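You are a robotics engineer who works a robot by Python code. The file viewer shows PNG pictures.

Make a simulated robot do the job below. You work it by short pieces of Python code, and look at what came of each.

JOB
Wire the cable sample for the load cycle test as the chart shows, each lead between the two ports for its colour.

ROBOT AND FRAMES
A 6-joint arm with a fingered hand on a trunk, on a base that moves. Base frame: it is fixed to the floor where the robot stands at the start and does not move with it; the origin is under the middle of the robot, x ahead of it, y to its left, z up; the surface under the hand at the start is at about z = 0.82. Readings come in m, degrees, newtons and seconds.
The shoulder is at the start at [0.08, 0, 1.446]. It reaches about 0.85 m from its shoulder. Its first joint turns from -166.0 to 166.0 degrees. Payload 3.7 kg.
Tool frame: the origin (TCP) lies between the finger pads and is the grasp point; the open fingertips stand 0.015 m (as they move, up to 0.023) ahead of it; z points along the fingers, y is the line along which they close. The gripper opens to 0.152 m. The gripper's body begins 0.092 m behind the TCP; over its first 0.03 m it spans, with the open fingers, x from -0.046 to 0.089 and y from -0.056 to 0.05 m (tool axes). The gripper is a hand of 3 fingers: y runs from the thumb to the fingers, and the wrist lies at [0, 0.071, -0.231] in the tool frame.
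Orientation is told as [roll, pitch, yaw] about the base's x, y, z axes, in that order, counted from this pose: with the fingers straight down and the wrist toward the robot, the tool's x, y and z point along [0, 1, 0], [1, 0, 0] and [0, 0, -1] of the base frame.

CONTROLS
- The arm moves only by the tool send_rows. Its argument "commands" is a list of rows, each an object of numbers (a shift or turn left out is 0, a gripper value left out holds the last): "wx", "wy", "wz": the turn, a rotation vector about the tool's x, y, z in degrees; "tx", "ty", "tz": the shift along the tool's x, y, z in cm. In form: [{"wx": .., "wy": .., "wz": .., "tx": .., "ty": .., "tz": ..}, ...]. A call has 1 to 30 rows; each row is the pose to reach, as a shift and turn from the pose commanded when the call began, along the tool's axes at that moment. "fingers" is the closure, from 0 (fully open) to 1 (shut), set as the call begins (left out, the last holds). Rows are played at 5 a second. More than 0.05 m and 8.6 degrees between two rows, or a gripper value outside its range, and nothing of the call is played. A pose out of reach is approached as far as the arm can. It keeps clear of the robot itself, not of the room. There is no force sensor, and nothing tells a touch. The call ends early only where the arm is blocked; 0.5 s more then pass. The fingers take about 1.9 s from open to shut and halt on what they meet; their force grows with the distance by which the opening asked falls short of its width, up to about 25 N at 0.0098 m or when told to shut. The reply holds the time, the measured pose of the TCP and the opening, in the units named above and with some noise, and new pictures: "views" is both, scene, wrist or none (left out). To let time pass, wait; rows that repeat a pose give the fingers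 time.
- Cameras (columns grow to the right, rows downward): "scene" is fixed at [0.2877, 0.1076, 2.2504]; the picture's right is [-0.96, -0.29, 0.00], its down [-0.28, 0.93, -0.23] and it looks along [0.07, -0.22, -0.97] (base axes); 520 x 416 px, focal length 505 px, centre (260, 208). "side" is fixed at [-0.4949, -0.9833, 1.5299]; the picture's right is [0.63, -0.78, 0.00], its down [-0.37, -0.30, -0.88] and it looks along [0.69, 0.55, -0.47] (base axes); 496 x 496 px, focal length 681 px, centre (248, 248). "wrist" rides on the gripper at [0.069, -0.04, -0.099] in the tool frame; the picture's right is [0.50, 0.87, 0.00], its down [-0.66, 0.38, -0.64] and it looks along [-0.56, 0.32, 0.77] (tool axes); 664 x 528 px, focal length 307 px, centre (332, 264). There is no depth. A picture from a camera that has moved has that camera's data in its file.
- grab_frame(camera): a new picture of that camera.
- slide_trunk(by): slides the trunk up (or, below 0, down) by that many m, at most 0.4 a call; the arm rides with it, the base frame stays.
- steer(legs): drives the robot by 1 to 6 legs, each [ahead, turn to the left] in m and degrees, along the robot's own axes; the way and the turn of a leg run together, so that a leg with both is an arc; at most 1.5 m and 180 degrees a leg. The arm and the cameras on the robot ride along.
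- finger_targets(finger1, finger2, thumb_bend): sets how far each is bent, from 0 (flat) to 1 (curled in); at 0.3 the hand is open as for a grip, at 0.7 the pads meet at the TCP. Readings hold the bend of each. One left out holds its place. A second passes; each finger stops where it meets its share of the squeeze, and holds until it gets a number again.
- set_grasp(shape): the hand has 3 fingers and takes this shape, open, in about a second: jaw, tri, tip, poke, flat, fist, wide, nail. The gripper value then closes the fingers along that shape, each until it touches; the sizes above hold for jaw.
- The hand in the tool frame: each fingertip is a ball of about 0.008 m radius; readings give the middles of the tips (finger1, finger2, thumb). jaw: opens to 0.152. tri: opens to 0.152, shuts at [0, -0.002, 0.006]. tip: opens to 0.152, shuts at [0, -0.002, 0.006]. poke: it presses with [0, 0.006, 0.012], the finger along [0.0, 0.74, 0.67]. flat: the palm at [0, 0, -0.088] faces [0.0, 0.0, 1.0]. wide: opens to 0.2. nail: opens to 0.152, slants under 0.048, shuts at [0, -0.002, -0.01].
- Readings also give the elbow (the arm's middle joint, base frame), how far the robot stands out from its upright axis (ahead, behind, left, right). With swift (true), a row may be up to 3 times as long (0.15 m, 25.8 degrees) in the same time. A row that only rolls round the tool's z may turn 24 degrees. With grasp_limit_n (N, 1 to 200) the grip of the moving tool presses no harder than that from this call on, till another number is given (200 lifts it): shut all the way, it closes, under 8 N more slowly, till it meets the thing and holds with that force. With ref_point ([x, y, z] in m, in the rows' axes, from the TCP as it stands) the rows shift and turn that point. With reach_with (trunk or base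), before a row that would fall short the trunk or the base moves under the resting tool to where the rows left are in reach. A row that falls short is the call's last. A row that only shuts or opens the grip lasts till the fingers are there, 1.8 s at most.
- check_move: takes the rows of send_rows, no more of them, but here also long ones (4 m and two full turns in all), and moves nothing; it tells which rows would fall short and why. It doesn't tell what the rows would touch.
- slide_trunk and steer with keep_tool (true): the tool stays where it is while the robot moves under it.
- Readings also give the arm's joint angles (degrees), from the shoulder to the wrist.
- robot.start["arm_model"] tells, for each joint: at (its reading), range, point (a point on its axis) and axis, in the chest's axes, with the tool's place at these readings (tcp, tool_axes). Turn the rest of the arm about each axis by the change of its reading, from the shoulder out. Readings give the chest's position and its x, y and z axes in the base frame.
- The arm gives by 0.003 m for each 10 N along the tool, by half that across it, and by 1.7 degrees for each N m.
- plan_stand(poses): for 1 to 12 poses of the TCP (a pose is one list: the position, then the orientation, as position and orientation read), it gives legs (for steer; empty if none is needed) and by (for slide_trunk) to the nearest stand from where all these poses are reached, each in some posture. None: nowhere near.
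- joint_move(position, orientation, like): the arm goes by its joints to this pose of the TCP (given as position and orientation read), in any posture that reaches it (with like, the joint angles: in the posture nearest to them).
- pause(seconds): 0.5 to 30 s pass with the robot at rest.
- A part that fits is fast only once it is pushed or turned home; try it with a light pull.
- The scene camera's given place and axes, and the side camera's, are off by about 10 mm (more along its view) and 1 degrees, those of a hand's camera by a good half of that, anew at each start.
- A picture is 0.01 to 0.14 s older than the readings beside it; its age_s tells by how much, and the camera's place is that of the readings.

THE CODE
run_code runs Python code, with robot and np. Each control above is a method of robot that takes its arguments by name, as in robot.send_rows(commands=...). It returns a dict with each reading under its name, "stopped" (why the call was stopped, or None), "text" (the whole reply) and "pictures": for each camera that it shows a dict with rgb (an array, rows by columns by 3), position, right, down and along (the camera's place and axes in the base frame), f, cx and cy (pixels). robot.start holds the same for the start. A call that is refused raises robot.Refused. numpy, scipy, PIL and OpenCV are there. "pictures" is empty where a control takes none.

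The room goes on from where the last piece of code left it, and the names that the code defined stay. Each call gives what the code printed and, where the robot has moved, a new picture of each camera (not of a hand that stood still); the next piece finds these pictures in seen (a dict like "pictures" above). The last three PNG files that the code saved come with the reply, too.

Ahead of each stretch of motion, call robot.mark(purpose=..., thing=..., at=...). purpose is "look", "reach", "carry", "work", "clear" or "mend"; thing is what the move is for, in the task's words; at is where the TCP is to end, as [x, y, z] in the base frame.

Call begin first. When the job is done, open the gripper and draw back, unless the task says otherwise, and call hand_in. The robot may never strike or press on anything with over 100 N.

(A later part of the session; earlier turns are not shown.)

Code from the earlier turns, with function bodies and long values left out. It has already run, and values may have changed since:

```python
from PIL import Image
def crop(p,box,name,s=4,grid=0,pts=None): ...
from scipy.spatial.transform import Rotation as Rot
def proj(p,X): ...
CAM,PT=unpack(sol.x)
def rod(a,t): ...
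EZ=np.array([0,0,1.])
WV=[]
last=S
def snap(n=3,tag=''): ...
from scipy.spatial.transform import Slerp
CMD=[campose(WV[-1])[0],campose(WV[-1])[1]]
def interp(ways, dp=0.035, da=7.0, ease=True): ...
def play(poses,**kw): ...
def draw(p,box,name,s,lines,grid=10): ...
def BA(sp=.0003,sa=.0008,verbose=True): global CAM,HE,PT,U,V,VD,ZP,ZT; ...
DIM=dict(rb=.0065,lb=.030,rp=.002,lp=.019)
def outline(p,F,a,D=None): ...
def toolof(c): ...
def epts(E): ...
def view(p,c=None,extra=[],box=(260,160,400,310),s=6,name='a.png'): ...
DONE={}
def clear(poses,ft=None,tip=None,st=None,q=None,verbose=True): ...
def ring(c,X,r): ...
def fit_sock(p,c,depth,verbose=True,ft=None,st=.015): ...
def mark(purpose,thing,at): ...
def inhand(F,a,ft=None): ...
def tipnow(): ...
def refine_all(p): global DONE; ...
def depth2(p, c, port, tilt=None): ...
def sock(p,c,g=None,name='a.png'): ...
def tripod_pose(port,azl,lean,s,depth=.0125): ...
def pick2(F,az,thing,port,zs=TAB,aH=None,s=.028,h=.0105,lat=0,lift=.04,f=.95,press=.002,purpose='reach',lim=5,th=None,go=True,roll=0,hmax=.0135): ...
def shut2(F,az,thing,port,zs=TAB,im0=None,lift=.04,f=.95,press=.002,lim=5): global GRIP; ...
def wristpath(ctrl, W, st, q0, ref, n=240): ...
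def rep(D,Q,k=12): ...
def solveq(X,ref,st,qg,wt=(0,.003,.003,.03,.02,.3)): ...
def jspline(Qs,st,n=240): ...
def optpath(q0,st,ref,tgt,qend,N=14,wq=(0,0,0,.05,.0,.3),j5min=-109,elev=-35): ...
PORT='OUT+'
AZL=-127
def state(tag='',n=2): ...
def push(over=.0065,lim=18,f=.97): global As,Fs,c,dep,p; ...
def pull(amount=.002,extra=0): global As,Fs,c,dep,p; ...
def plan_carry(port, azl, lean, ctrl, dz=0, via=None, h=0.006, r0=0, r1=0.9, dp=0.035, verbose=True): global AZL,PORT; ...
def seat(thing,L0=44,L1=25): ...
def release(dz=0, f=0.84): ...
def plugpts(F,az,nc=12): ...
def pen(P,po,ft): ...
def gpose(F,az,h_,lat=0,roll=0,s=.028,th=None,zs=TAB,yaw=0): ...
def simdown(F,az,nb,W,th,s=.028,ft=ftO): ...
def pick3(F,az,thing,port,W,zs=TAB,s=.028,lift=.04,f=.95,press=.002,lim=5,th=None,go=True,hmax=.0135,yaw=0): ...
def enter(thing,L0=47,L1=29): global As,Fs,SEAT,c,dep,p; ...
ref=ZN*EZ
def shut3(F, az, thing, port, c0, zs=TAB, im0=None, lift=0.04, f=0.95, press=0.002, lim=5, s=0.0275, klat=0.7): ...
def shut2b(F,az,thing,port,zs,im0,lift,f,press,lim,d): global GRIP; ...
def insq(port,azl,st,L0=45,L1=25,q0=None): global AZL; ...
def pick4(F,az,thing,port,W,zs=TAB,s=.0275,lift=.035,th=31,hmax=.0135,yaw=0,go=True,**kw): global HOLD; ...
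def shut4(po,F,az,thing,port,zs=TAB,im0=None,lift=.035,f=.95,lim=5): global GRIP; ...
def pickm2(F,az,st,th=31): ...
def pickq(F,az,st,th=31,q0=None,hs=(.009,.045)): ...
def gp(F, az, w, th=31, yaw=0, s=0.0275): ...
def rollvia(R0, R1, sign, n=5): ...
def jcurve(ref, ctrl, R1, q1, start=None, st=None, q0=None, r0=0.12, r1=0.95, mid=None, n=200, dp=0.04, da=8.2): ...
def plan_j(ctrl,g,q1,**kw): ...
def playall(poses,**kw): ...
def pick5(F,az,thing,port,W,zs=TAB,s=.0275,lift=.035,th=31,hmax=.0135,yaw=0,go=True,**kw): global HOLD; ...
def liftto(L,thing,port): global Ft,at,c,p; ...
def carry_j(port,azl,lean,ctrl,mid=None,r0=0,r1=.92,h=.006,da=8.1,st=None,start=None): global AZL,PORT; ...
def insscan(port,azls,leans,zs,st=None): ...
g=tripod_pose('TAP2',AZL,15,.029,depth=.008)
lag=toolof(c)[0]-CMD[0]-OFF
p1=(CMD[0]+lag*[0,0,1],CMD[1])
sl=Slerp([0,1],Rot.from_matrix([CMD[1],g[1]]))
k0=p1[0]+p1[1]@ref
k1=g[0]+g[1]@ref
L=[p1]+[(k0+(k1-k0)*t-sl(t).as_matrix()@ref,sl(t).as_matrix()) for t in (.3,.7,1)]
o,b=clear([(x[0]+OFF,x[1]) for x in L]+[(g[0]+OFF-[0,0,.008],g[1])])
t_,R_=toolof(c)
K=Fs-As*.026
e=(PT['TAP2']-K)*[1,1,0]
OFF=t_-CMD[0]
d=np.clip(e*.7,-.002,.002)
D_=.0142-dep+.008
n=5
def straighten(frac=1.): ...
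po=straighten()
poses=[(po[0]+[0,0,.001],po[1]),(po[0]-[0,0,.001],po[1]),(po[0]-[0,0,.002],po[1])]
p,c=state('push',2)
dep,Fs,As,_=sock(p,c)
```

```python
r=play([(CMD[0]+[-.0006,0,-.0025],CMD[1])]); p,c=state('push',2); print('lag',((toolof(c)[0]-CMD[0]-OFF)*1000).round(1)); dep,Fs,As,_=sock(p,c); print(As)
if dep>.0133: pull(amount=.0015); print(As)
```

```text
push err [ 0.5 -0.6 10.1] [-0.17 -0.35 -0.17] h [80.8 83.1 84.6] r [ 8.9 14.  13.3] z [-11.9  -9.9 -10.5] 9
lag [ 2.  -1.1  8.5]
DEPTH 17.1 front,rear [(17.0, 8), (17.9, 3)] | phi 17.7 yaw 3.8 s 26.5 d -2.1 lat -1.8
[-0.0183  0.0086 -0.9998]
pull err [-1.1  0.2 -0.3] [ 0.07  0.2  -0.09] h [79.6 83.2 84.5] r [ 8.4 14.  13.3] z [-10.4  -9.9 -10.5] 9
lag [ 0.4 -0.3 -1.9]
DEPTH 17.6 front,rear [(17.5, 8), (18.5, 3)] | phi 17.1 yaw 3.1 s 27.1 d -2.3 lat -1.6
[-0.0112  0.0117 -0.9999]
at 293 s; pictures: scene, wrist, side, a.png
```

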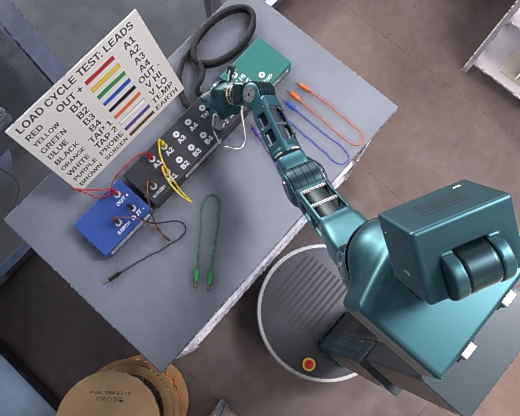

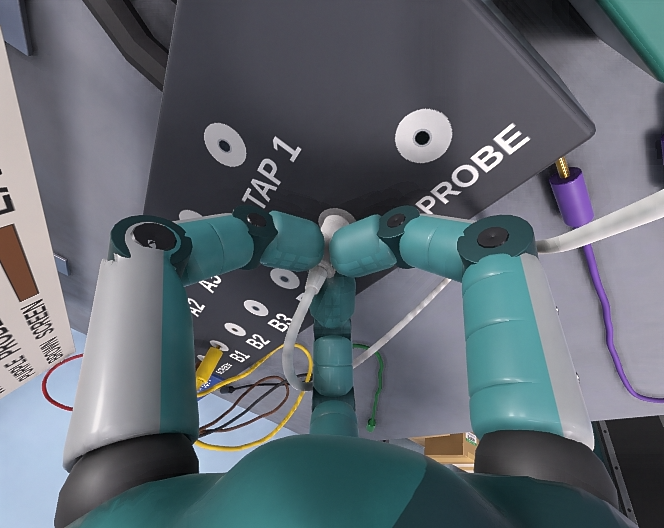

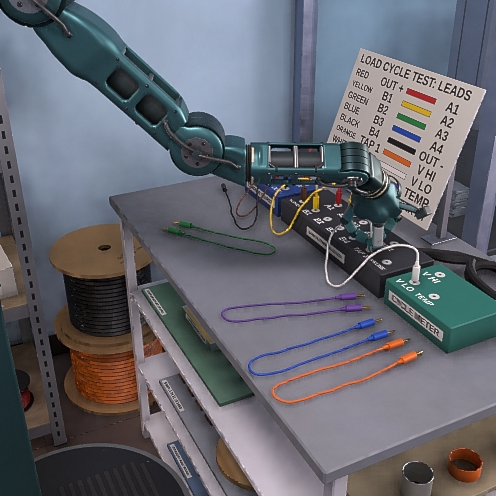

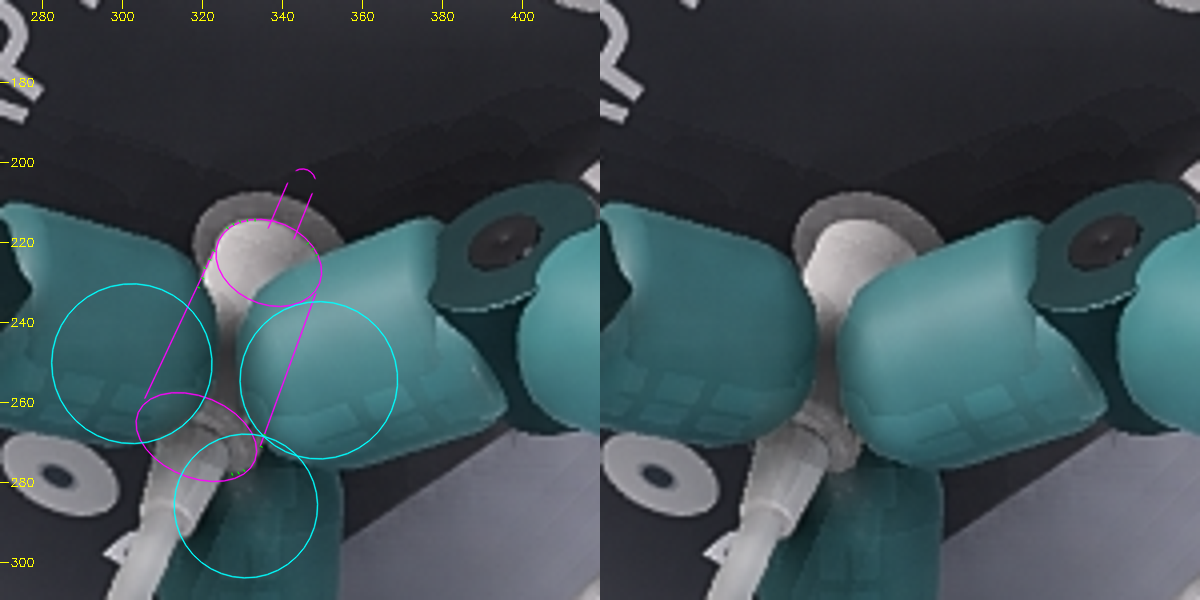

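```python
LOG=[]
def probe(tag=''):
    global p,c,dep,Fs,As
    p=snap(2,tag); c=refine_all(p); t_,R_=toolof(c); lag=(t_-CMD[0]-OFF)*1000
    dep,Fs,As,E=fit_sock(p,c,(max(dep,.003),max(dep-.003,.002),dep+.002),verbose=False)
    print(tag,'cmd z %.1f hand z %.1f'%(CMD[0][2]*1000,t_[2]*1000),'lag',lag.round(1),'depth %.1f'%(dep*1000),'tilt',np.degrees(As[:2]).round(1),inhand(R_.T@(Fs-t_),R_.T@As)); LOG.append((tag,CMD[0][2],t_[2],lag,dep)); return lag
mark('mend','white lead',CMD[0]+[0,0,.012])
lag=probe('start')
for k in range(3):
    play([(CMD[0]+[0,0,.0015],CMD[1])]); lag=probe('pull')
    if dep<.016: break
view(p,extra=outline(c,Fs,As),box=(270,160,420,310),s=5)
```

```text
start cmd z 892.8 hand z 892.4 lag [ 0.4 -0.3 -1.9] depth 17.6 tilt [-0.8  0.6] phi 17.2 yaw 3.2 s 27.1 d -2.2 lat -1.6
pull cmd z 894.3 hand z 892.7 lag [ 0.3 -0.2 -3.1] depth 17.5 tilt [-1.   0.4] phi 17.4 yaw 3.2 s 26.6 d -2.0 lat -2.0
pull cmd z 895.8 hand z 892.9 lag [ 0.2 -0.2 -4.4] depth 17.5 tilt [-1.   0.6] phi 17.2 yaw 3.2 s 26.7 d -2.1 lat -2.1
pull cmd z 897.3 hand z 894.2 lag [-0.2 -0.  -4.7] depth 17.0 tilt [-1.1  0.8] phi 17.1 yaw 3.4 s 26.4 d -2.3 lat -2.2
at 295 s; pictures: scene, wrist, side, a.png
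```

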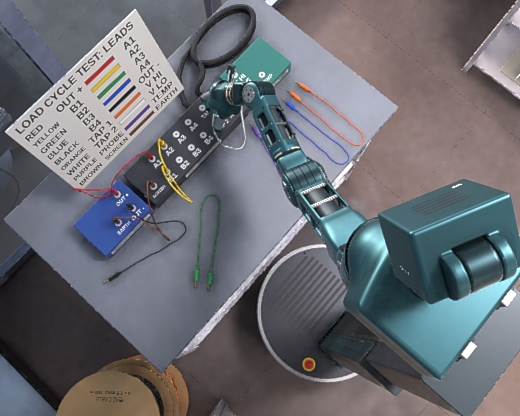

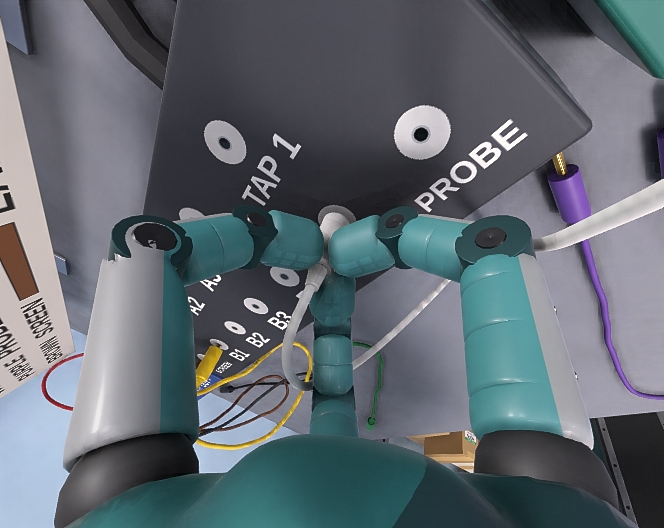

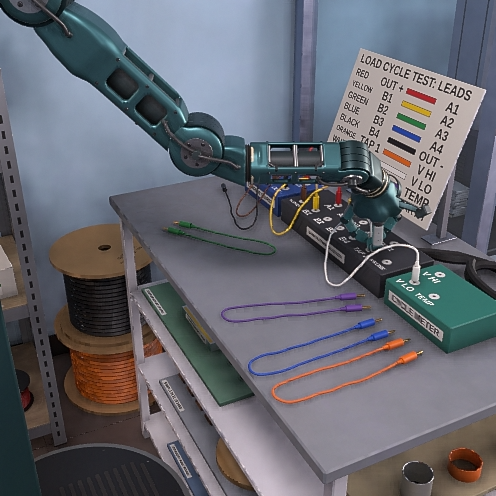

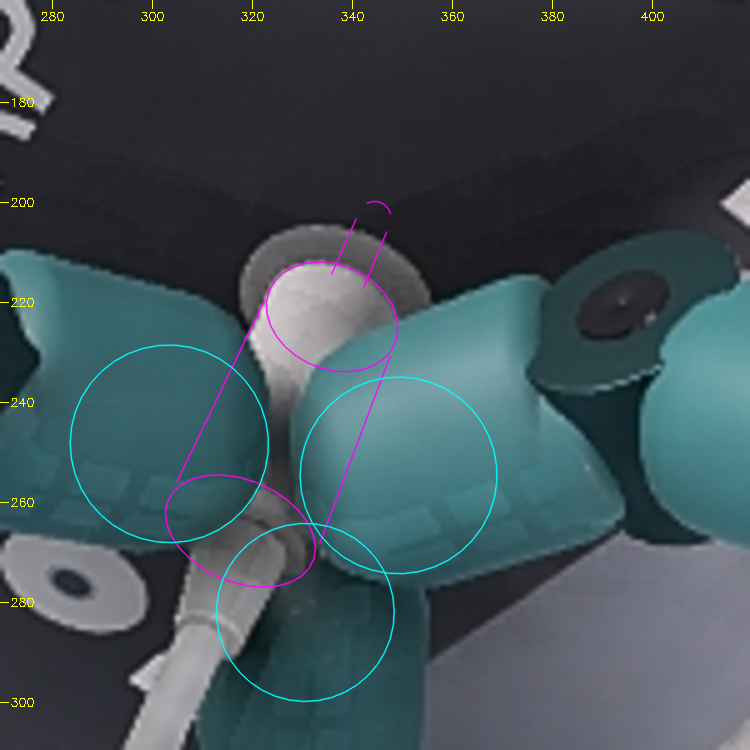

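```python
for k in range(6):
    play([(CMD[0]+[0,0,.002],CMD[1])]); lag=probe('pull')
    if dep<.0065 or lag[2]<-9: break
view(p,extra=outline(c,Fs,As),box=(270,160,420,310),s=5); print(last['fingertips'])
```

```text
pull cmd z 899.3 hand z 895.9 lag [-0.3 -0.1 -5. ] depth 16.7 tilt [-2.5  0.5] phi 18.4 yaw 4.0 s 27.2 d -1.4 lat -2.3
pull cmd z 901.3 hand z 896.1 lag [-0.4 -0.2 -6.8] depth 16.7 tilt [-2.4  0.4] phi 18.3 yaw 3.9 s 27.0 d -1.5 lat -2.2
pull cmd z 903.3 hand z 896.5 lag [-0.5 -0.2 -8.4] depth 16.6 tilt [-2.8  0.7] phi 18.3 yaw 4.2 s 27.3 d -1.4 lat -2.5
pull cmd z 905.3 hand z 898.6 lag [-0.8 -0.2 -8.2] depth 16.1 tilt [-2.  -0.1] phi 18.2 yaw 3.1 s 27.9 d -1.0 lat -2.1
pull cmd z 907.3 hand z 901.3 lag [-0.7 -0.2 -7.6] depth 15.5 tilt [-2.9  0.2] phi 18.8 yaw 4.0 s 29.6 d -1.0 lat -2.5
pull cmd z 909.3 hand z 903.1 lag [-0.4 -0.1 -7.8] depth 15.1 tilt [-3.  0.] phi 19.1 yaw 3.9 s 30.9 d -1.3 lat -2.3
[[0.005, 0.0028, -0.0113], [-0.0111, 0.006, -0.0056], [0.0001, -0.013, -0.0058]]
at 298 s; pictures: scene, wrist, side, a.png
```

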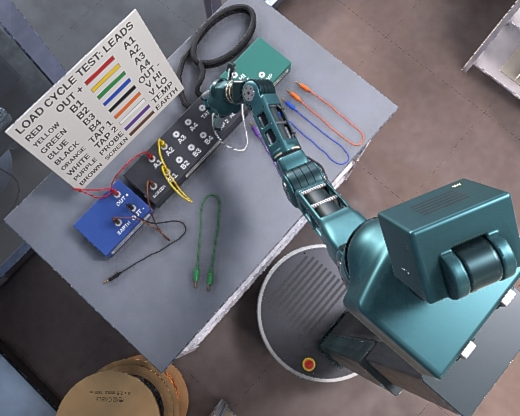

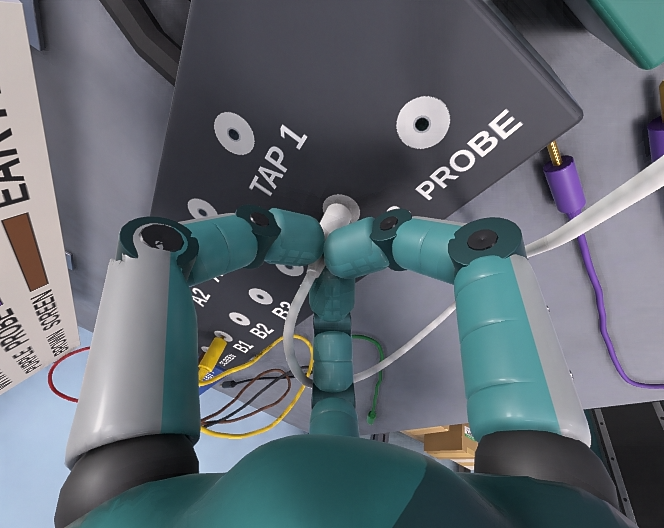

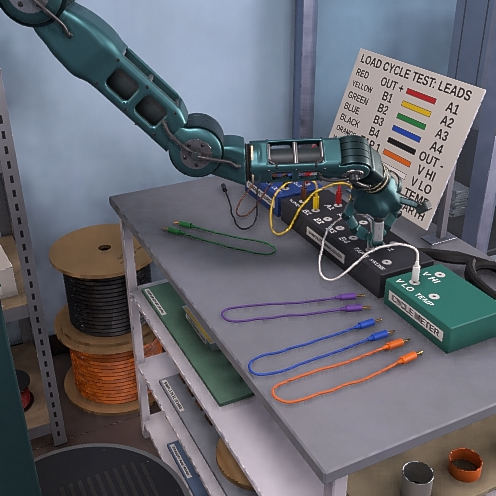

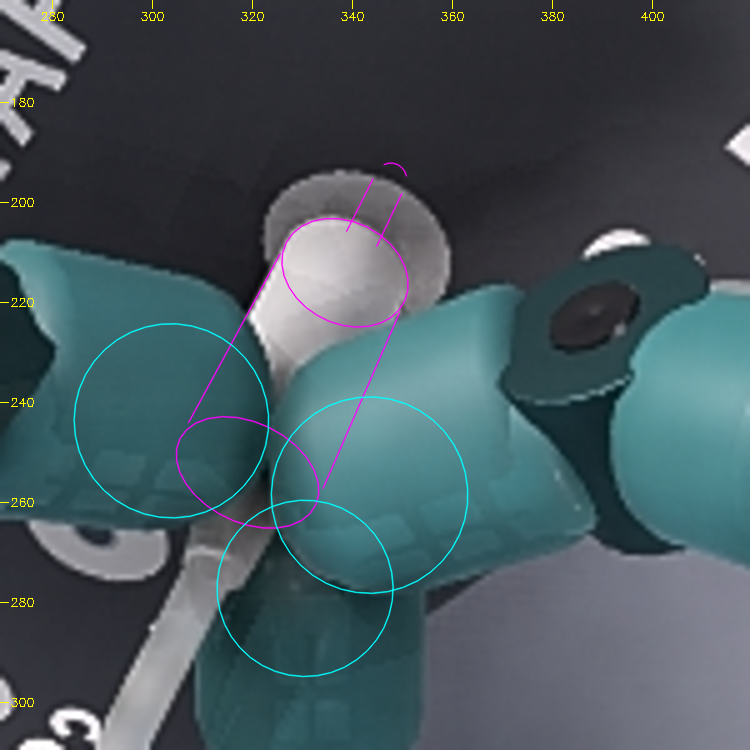

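```python
mark('work','white lead',CMD[0]-[0,0,.024])
play([(CMD[0]+[-.0006,0,-.006],CMD[1]),(CMD[0]+[-.0012,0,-.012],CMD[1]),(CMD[0]+[-.0012,0,-.016],CMD[1])]); lag=probe('push')
for k in range(5):
    if lag[2]>12.5: break
    play([(CMD[0]-[0,0,.003],CMD[1])]); lag=probe('push')
print(last['fingertips']); dep,Fs,As,_=sock(p,c)
```

```text
push cmd z 893.3 hand z 902.5 lag [ 1.1 -0.1  7.6] depth 15.1 tilt [-3.4  0. ] phi 20.0 yaw 4.9 s 31.4 d -1.0 lat -3.2
push cmd z 890.3 hand z 902.2 lag [ 1.7 -0.3 10.3] depth 15.4 tilt [-4.4  0. ] phi 20.9 yaw 5.7 s 32.2 d -0.9 lat -3.4
push cmd z 887.3 hand z 900.3 lag [ 1.7 -0.9 11.4] depth 16.8 tilt [-5.6 -0.1] phi 22.1 yaw 6.5 s 31.7 d -0.0 lat -3.2
push cmd z 884.3 hand z 899.7 lag [ 1.8 -0.9 13.8] depth 17.2 tilt [-5.9 -0. ] phi 22.4 yaw 6.9 s 31.5 d -0.1 lat -3.3
[[0.0053, 0.0031, -0.0114], [-0.0123, 0.0064, -0.0081], [-0.0006, -0.0123, -0.007]]
DEPTH 17.1 front,rear [(17.2, 10), (15.9, 2)] | phi 22.4 yaw 6.9 s 31.5 d -0.1 lat -3.3
at 300 s; pictures: scene, wrist, side, a.png
```

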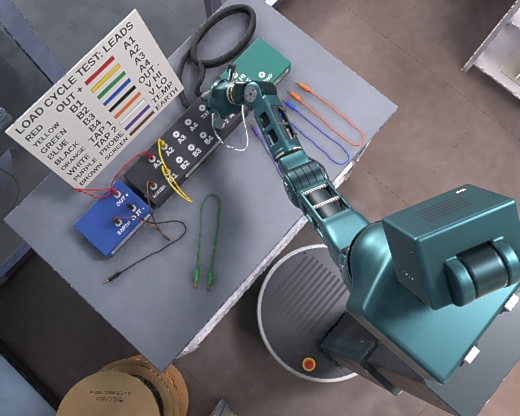

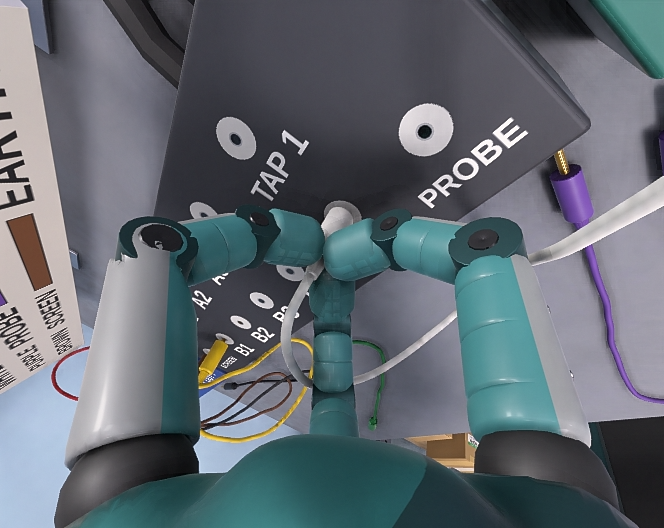

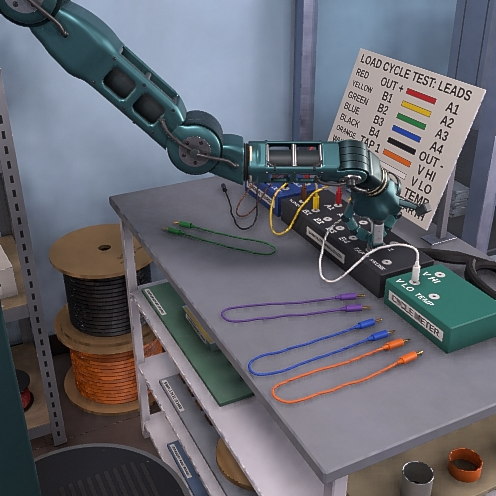

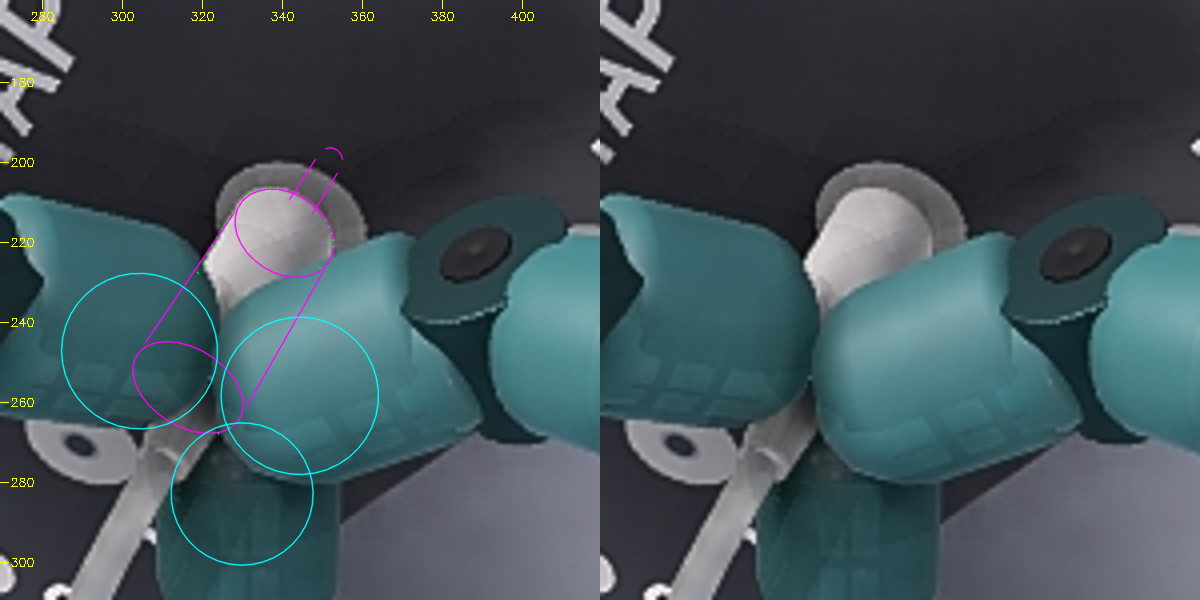

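```python
import linecache
print(len(WV)); print([(i,w.get('tag'),w['r']['time']) for i,w in enumerate(WV)] if isinstance(WV,list) else list(WV)[:5])
ks=[k for k in linecache.cache if k.startswith('code')]; print(len(ks),ks[:3],ks[-3:])
```

```text
155
[(0, 'start', 0.0), (1, 'after steer', 1.8), (2, 'high', 4.8), (3, 'hover', 7.6), (4, 'pre brown1', 8.9), (5, 'down brown1', 9.6), (6, 'press', 10.4), (7, 'closed', 11.2), (8, 'lifted', 13.3), (9, 'closed', 15.6), (10, 'eased', 17.9), (11, 'pinched', 19.6), (12, 'settled', 21.2), (13, 'lift', 22.7), (14, 'nail open', 24.6), (15, 'nail .84', 27.6), (16, 'nail down', 29.1), (17, 'nail shut', 31.2), (18, 'jaw open', 38.0), (19, 'down', 41.3), (20, 'shut', 42.6), (21, 'lift', 43.7), (22, 'down', 44.8), (23, 'shut', 46.6), (24, 'lift', 47.4), (25, 'held', 47.9), (26, 'over EARTH', 52.2), (27, 'hover', 58.0), (28, 'down', 59.2), (29, 'shut', 60.3), (30, 'lift', 61.8), (31, 'held', 61.8), (32, 'held', 62.3), (33, 'over EARTH', 66.7), (34, 'entered', 67.9), (35, 'straighten 1', 69.1), (36, 'straighten 2', 70.1), (37, 'push', 71.0), (38, 'push 2', 72.3), (39, 'neck', 73.4), (40, 'neck push', 75.9), (41, 'full push', 77.5), (42, 'pull', 79.0), (43, 'released', 80.1), (44, 'hover', 82.3), (45, 'down', 83.6), (46, 'shut', 84.7), (47, 'lift', 85.9), (48, 'over SCREEN', 89.6), (49, 'hover2', 89.6), (50, 'over', 90.8), (51, 'in', 93.0), (52, 'after', 95.6), (53, 'hover', 98.5), (54, 'down', 99.7), (55, 'shut', 100.6), (56, 'lift', 101.5), (57, 'over', 104.4), (58, 'in', 106.3), (59, 'push', 108.0), (60, 'push2', 109.6), (61, 'pull', 110.5), (62, 'hover', 115.4), (63, 'down', 116.9), (64, 'shut', 118.0), (65, 'lift', 119.2), (66, 'over', 123.2), (67, 'over', 123.2), (68, 'up', 124.7), (69, 'over', 126.4), (70, 'in', 128.8), (71, 'push',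 130.1), (72, 'push', 131.6), (73, 'push', 133.0), (74, 'pull', 134.1), (75, 'around', 136.5), (76, 'push', 138.0), (77, 'push', 139.1), (78, 'pull', 140.0), (79, 'hover', 150.6), (80, 'down', 152.0), (81, 'shut', 152.9), (82, 'lift', 154.1), (83, 'high', 163.7), (84, 'high', 163.7), (85, 'above', 176.1), (86, 'over', 177.5), (87, 'in', 179.5), (88, 'push', 181.0), (89, 'pull', 182.3), (90, 'hover', 186.7), (91, 'down', 187.7), (92, 'shut', 188.8), (93, 'lift', 190.0), (94, 'over', 194.2), (95, 'in', 196.4), (96, 'push', 198.1), (97, 'pull', 199.0), (98, 'hover', 204.9), (99, 'down', 206.8), (100, 'shut', 207.9), (101, 'lift', 209.1), (102, 'over', 213.1), (103, 'in', 215.3), (104, 'push', 217.0), (105, 'pull', 217.9), (106, 'hover', 224.5), (107, 'down', 226.3), (108, 'shut', 227.7), (109, 'lift', 228.9), (110, 'chk', 228.9), (111, 'chk', 228.9), (112, 'down', 231.6), (113, 'shut', 234.2), (114, 'lift', 235.4), (115, 'mid', 240.8), (116, 'over', 243.2), (117, 'in', 245.3), (118, 'push', 247.2), (119, 'pull', 248.4), (120, 'up', 250.9), (121, 'hover', 253.8), (122, 'down', 255.5), (123, 'shut', 256.6), (124, 'lift', 257.9), (125, 'over', 260.7), (126, 'in', 262.6), (127, 'push', 264.1), (128, 'pull', 265.0), (129, 'hover', 272.5), (130, 'down', 274.0), (131, 'shut', 274.9), (132, 'lift', 276.1), (133, 'over', 282.6), (134, 'in', 284.4), (135, 'push', 286.2), (136, 'regrip', 289.6), (137, 'push', 291.1), (138, 'push', 291.8), (139, 'push', 292.4), (140, 'pull', 293.1), (141, 'start', 0.0), (142, 'pull', 293.5), (143, 'pull', 293.9), (144, 'pull', 294.6), (145, 'pull', 295.2), (146, 'pull', 295.6), (147, 'pull', 296.0), (148, 'pull', 296.7), (149, 'pull', 297.3), (150, 'pull', 297.6), (151, 'push', 298.6), (152, 'push', 298.9), (153, 'push', 299.5), (154, 'push', 300.0)]
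214 ['code0', 'code1', 'code2'] ['code211', 'code212', 'code213']
at 300 s; pictures: none, as the robot has not moved
```

```python
PORTk,DONEk=PORT,dict(DONE)
seqs={'EARTH':range(34,44),'SCREEN':[58,59,60,61,75,76,77,78],'OUT-':range(70,75),'OUT+':[87,88,89],'A1':[95,96,97],'B1':[103,104,105],'VLO':[117,118,119],'A2':[126,127,128],'TAP2':list(range(134,141))+[154]}
for port,idx in seqs.items():
    PORT=port
    for i in idx:
        w=WV[i]
        try:
            cw=refine_all(w); t_,R_=toolof(cw); d,o_,_=depth2(w,cw,port); ftw=np.array(w['r']['fingertips']); hz=((ftw@R_.T+t_)[:,2]-ZP)*1000
            print(port,i,w['tag'],w['r']['time'],'tcp z %.1f'%(t_[2]*1000),'read z %.1f'%(w['r']['position'][2]*1000),'tips',hz.round(1),'depth',d,[None if x is None else float(x[0]) for x in o_])
        except Exception as e: print(port,i,'err',e)
PORT=PORTk
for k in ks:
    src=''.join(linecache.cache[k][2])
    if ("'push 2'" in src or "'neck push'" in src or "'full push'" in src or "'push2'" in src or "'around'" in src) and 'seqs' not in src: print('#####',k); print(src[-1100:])
```

```text
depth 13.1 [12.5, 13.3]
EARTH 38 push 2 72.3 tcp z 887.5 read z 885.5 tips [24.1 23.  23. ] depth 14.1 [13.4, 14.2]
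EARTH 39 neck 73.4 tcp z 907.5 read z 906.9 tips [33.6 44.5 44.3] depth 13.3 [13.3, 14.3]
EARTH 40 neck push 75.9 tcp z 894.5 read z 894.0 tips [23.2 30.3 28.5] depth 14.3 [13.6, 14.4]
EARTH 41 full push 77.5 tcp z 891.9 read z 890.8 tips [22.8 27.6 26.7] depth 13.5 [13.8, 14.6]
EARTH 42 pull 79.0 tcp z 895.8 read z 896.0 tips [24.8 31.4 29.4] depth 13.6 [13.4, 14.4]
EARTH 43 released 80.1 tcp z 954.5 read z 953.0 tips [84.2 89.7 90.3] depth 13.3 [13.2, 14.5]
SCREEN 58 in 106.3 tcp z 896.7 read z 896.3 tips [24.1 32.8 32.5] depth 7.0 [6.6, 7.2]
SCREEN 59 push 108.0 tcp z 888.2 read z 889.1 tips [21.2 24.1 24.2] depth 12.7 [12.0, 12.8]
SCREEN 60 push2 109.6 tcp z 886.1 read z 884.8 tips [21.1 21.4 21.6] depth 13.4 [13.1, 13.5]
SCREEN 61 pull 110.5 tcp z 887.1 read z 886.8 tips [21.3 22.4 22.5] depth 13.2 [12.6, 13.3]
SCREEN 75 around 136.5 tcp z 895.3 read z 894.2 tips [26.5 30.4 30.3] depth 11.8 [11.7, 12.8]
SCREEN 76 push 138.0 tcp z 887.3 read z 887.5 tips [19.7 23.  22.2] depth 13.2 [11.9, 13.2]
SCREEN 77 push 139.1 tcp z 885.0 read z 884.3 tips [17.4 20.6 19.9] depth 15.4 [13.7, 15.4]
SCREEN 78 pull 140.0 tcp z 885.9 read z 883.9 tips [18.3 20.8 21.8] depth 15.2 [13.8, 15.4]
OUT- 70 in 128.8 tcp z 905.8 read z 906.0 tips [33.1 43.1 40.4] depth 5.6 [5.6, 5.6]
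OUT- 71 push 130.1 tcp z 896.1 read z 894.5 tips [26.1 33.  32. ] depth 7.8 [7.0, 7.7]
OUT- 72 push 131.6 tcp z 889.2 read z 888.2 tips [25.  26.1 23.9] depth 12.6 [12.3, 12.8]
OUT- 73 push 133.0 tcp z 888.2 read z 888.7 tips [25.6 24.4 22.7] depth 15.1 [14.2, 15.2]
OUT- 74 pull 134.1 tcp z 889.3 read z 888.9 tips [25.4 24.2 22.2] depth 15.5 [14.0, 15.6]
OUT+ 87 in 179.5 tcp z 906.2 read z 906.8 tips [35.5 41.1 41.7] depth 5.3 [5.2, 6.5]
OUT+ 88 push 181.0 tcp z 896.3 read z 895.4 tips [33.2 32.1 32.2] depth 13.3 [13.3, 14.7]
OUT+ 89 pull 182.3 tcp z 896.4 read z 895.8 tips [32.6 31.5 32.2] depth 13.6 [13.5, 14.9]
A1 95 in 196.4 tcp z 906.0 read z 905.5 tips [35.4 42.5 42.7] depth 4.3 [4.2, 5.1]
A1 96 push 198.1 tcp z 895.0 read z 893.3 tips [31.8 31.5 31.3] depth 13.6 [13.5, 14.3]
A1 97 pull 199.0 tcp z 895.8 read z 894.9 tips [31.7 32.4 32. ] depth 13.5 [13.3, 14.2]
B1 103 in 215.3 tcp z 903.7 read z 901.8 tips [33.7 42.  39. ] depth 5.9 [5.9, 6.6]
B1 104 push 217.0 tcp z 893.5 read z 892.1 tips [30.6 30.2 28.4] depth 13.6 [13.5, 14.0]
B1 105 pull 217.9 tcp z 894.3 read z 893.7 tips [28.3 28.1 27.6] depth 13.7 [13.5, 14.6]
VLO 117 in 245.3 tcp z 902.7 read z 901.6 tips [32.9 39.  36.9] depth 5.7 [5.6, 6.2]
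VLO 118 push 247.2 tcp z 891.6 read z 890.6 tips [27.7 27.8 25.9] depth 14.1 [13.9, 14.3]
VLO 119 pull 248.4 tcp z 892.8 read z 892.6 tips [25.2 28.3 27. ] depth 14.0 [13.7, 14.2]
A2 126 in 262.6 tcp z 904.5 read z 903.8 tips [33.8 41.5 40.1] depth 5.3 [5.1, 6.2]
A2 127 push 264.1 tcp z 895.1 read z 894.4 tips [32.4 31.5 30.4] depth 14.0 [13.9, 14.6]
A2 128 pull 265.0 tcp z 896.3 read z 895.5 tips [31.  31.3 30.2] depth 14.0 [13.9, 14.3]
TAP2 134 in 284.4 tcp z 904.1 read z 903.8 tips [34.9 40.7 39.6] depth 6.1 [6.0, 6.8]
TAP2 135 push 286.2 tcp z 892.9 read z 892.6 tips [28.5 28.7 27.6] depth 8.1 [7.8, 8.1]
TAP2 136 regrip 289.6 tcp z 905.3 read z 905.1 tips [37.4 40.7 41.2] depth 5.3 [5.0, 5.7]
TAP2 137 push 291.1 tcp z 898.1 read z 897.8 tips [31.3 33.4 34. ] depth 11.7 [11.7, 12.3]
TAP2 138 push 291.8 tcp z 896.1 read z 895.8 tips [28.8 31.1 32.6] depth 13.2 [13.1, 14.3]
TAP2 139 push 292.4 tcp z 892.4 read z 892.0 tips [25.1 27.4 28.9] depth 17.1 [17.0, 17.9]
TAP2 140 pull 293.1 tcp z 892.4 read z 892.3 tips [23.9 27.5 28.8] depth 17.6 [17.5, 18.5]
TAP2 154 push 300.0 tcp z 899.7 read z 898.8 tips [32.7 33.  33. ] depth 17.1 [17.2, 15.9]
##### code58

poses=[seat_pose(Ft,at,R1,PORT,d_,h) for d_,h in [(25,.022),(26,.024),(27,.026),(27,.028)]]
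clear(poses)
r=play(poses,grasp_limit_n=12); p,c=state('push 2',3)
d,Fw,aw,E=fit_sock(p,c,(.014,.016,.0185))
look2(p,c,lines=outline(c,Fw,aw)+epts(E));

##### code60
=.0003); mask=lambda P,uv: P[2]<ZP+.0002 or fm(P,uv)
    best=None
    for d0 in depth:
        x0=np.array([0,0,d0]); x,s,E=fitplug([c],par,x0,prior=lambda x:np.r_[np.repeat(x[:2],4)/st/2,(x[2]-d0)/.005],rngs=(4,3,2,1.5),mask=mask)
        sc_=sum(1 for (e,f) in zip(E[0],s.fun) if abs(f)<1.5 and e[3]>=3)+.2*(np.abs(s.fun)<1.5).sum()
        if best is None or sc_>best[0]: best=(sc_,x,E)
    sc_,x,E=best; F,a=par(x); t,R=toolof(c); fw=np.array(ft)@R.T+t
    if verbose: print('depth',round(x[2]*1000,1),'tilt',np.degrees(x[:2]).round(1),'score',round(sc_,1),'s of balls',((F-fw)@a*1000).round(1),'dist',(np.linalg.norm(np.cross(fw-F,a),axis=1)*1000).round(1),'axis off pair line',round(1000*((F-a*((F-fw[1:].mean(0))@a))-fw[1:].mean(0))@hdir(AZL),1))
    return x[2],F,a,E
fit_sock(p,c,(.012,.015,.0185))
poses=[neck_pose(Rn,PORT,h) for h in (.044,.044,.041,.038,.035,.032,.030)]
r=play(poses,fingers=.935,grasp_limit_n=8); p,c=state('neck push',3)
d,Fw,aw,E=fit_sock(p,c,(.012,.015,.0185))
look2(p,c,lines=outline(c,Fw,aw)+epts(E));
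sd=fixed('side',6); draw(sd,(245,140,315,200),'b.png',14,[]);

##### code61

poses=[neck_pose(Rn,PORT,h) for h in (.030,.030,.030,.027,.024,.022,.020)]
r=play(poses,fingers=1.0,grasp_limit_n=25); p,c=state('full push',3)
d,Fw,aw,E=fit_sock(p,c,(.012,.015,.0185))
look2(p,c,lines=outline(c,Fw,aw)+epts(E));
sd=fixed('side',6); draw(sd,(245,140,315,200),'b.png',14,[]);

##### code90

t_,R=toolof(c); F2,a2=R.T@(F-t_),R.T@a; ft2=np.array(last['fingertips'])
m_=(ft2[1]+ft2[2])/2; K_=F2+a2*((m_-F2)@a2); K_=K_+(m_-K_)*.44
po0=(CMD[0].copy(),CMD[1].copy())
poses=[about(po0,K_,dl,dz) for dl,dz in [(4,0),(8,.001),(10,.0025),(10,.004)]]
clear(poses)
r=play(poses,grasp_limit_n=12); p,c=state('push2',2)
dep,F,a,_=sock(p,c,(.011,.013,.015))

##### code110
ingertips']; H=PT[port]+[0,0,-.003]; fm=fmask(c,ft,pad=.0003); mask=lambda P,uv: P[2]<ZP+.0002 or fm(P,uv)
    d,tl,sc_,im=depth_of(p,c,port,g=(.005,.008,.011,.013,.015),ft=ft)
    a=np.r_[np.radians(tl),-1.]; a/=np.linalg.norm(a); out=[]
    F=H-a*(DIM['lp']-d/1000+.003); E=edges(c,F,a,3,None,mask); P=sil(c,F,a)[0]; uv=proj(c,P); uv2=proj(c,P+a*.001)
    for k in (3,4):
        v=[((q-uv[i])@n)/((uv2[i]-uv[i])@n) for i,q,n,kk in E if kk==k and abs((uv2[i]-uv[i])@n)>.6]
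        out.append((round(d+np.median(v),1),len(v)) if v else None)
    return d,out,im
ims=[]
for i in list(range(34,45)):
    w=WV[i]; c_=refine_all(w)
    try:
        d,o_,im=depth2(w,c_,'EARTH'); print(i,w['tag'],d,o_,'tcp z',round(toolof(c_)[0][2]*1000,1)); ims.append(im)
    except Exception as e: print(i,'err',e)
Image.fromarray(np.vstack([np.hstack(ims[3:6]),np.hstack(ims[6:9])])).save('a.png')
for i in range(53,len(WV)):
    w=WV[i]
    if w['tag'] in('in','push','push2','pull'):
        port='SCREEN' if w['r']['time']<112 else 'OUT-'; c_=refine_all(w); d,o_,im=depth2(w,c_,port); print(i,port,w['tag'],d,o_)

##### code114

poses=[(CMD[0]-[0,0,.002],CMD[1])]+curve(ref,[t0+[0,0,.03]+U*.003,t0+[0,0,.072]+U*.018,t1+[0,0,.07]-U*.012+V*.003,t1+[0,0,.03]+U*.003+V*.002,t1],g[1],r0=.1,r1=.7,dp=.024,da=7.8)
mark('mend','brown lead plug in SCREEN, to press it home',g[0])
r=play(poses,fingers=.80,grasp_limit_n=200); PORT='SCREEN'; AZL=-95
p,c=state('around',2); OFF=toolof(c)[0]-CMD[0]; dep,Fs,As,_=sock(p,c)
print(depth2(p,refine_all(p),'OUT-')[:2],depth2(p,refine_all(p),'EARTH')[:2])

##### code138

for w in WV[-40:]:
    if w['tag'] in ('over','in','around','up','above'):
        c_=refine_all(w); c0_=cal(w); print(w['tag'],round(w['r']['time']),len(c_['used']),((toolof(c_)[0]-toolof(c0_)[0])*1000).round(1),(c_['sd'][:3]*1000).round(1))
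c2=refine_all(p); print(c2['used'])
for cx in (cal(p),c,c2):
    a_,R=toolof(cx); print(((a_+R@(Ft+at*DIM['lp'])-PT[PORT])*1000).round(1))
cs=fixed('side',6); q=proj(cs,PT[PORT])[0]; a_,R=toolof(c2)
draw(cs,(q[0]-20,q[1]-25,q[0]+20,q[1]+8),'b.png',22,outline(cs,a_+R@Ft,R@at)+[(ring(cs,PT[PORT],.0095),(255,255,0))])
at 300 s; pictures: none, as the robot has not moved
```

```python
lag=toolof(c)[0]-CMD[0]-OFF
g=tripod_pose('TAP2',AZL,13,.0235,depth=.017); print((g[0]-CMD[0])*1000,np.degrees(Rot.from_matrix(CMD[1].T@g[1]).magnitude()),OFF)
mark('mend','white lead',g[0])
play([(CMD[0]+lag*[0,0,.5],CMD[1]),(CMD[0]+lag*[0,0,.95],CMD[1])])
play([(CMD[0],CMD[1]),((CMD[0]+g[0])/2,g[1]),g],fingers=.85,grasp_limit_n=200)
p,c=state('free',3); OFF=toolof(c)[0]-CMD[0]; dep,Fs,As,E=fit_sock(p,c,(.011,.013,.015,.017,.018),verbose=True); print(depth2(p,c,'TAP2')[:2],np.degrees(As[:2]))
box=(270,160,420,310); Image.fromarray(np.hstack([view(p,extra=outline(c,Fs,As)+epts(E),box=box,s=5,name=None),crop(p,box,None,5)])).save('a.png')
```

```text
[4.6297 1.7124 5.1031] 4.751289506013317 [-0.0015  0.0004  0.0016]
free err [0.  1.3 2.5] [-0.01 -0.05 -0.  ] h [77.7 82.4 83.1] r [19.4 19.6 18.4] z [-10.8  -9.2  -9.8] 9
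depth 17.6 tilt [-1.3  0.7] score 23.4 s of balls [20.8 25.3 26.9] dist [17.5 20.6 18.7] axis off pair line 10.1
(np.float64(17.7), [(np.float64(17.5), 8), (np.float64(17.8), 6)]) [-1.3165  0.7204]
at 303 s; pictures: scene, wrist, side, a.png
```

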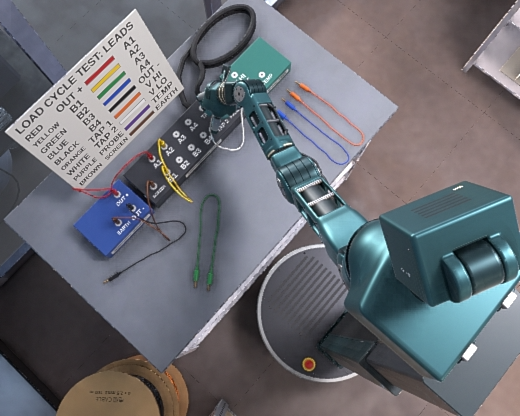

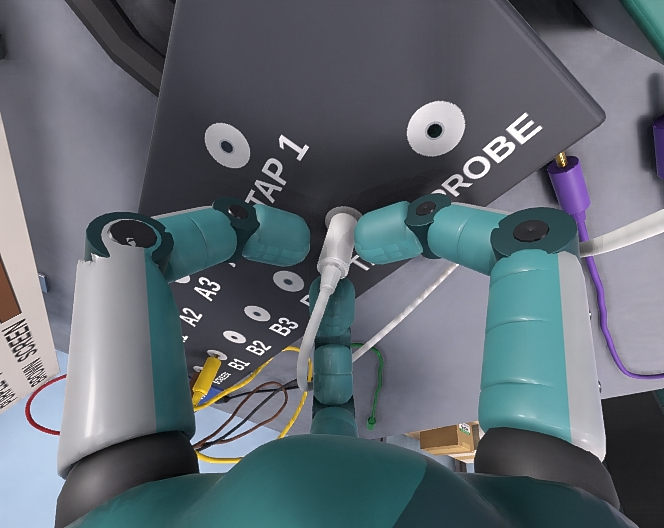

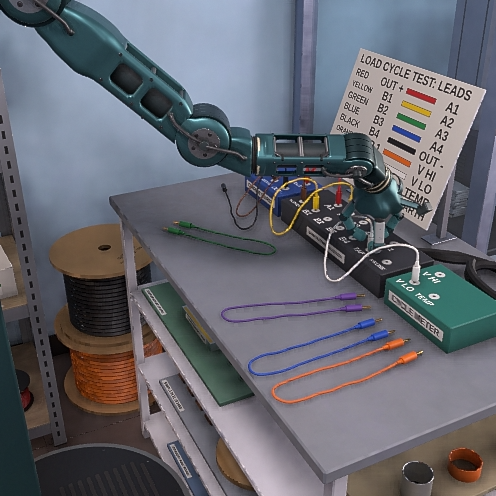

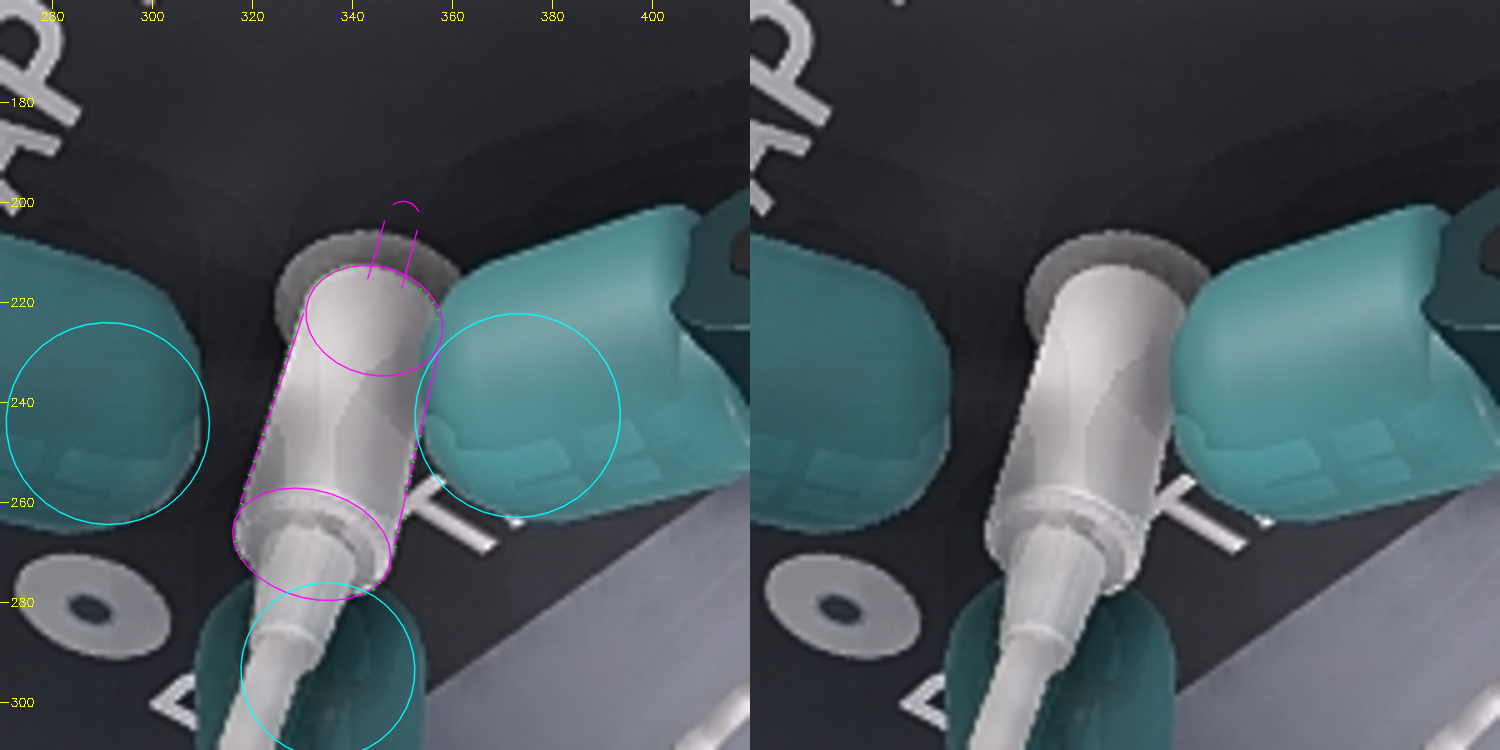

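```python
t_,R_=toolof(c); ft=np.array(last['fingertips']); tips=ft@R_.T+t_
A_=[];b_=[]
for X,f_ in zip(tips,ft):
    w=X-Fs; w=w-(w@As)*As; A_.append(list((w/np.linalg.norm(w))[:2])+[1]); b_.append(-(np.linalg.norm(w)-np.hypot(f_[0],f_[1])))
d=np.linalg.solve(np.array(A_),np.array(b_)); print(d*1000); d=np.r_[d[:2],0]*.8
play([(CMD[0]+d,CMD[1])]*3,fingers=.97,grasp_limit_n=12)
p,c=state('grip',2); print('lag',((toolof(c)[0]-CMD[0]-OFF)*1000).round(1)); lag=probe('grip')
for k in range(3):
    play([(CMD[0]+[0,0,.0015],CMD[1])]); lag=probe('pull')
    if dep<.015: break
view(p,extra=outline(c,Fs,As),box=(270,160,420,310),s=5); print(last['fingertips'])
```

```text
[-1.0032 -1.4654  0.2004]
grip err [0.1 0.8 2.9] [-0.08 -0.03 -0.02] h [78.8 82.7 83.9] r [13.9 12.8 12.7] z [-10.2  -9.6 -10.8] 8
lag [ 0.1 -0.5  0.4]
grip cmd z 889.4 hand z 892.3 lag [ 0.1 -0.5  0.4] depth 18.6 tilt [-1.1  0.3] phi 13.6 yaw 1.0 s 27.6 d -5.8 lat 0.6
pull cmd z 890.9 hand z 892.0 lag [-0.5 -0.2 -1.4] depth 18.2 tilt [0.2 1.5] phi 11.7 yaw 1.1 s 26.3 d -6.2 lat -0.1
pull cmd z 892.4 hand z 892.4 lag [-0.3 -0.2 -2.5] depth 18.8 tilt [-0.3  0.2] phi 12.9 yaw 0.4 s 27.4 d -5.8 lat 0.5
pull cmd z 893.9 hand z 893.1 lag [-0.2 -0.1 -3.3] depth 18.7 tilt [-0.4  0.3] phi 13.0 yaw 0.4 s 28.2 d -5.8 lat 0.4
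[[0.0114, 0.0071, -0.0085], [-0.0107, 0.0056, -0.0103], [0.0007, -0.0113, -0.0098]]
at 305 s; pictures: scene, wrist, side, a.png
```

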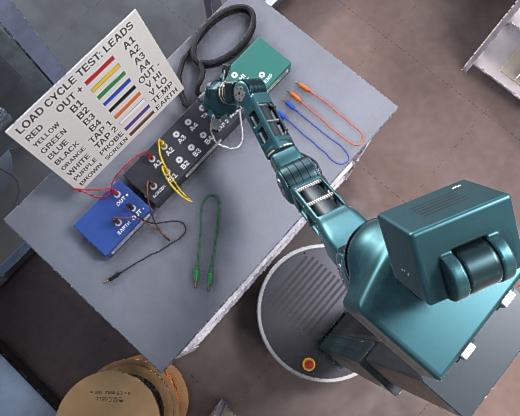

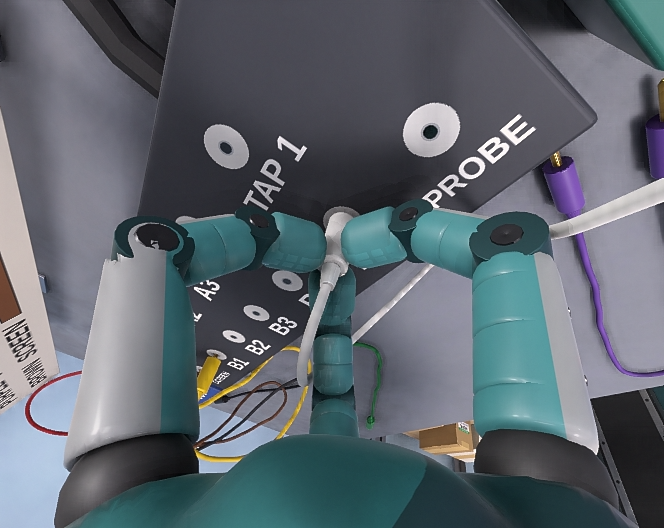

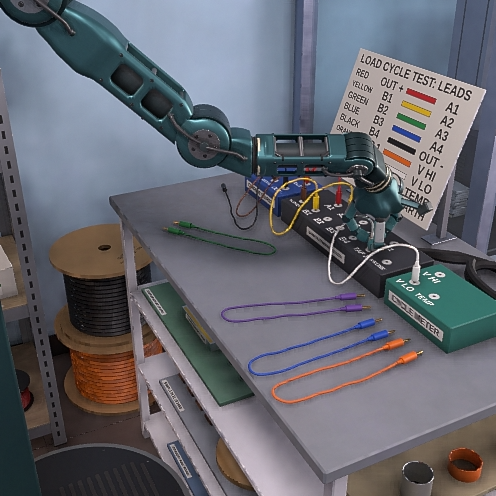

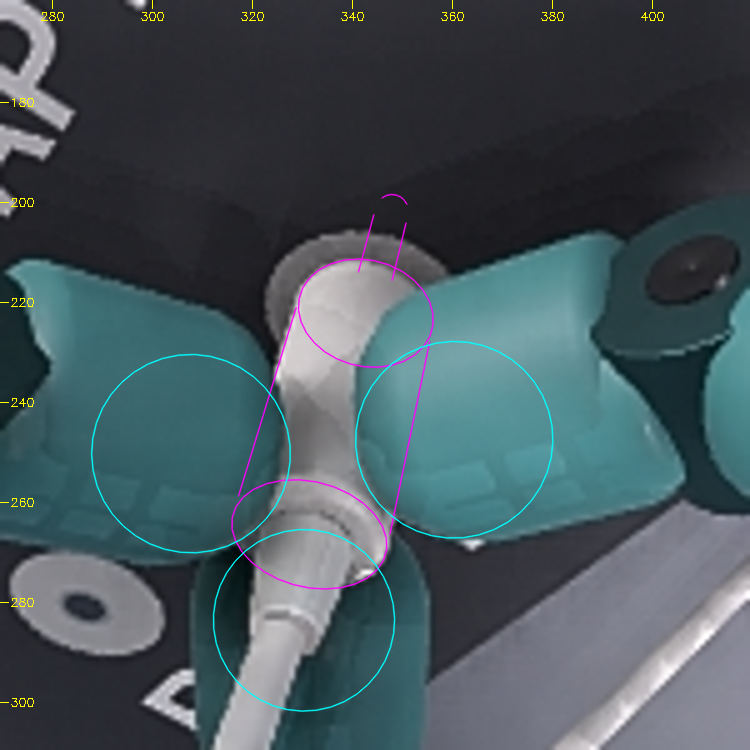

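```python
a0=np.r_[np.radians([-1.3,.7]),-1]; a0/=np.linalg.norm(a0); F0=PT['TAP2']+[0,0,-.003]-a0*(DIM['lp']-.0176+.003)
idx=[139,140,143,147,150,151,154,len(WV)-1]; ims=[]
for i in idx:
    w=WV[i]; cw=refine_all(w); q=proj(cw,PT['TAP2'])[0]; box=(int(q[0])-30,int(q[1])-22,int(q[0])+26,int(q[1])+34)
    ims.append(draw(w,box,None,8,outline(cw,F0,a0)+[(ring(cw,PT['TAP2'],.0095),(255,255,0))],0) if False else draw(w,box,None,8,outline(cw,F0,a0)+[(ring(cw,PT['TAP2'],.0095),(255,255,0))],20))
Image.fromarray(np.vstack([np.hstack(ims[:4]),np.hstack(ims[4:])])).save('a.png')
```

```text
at 305 s; pictures: a.png
```

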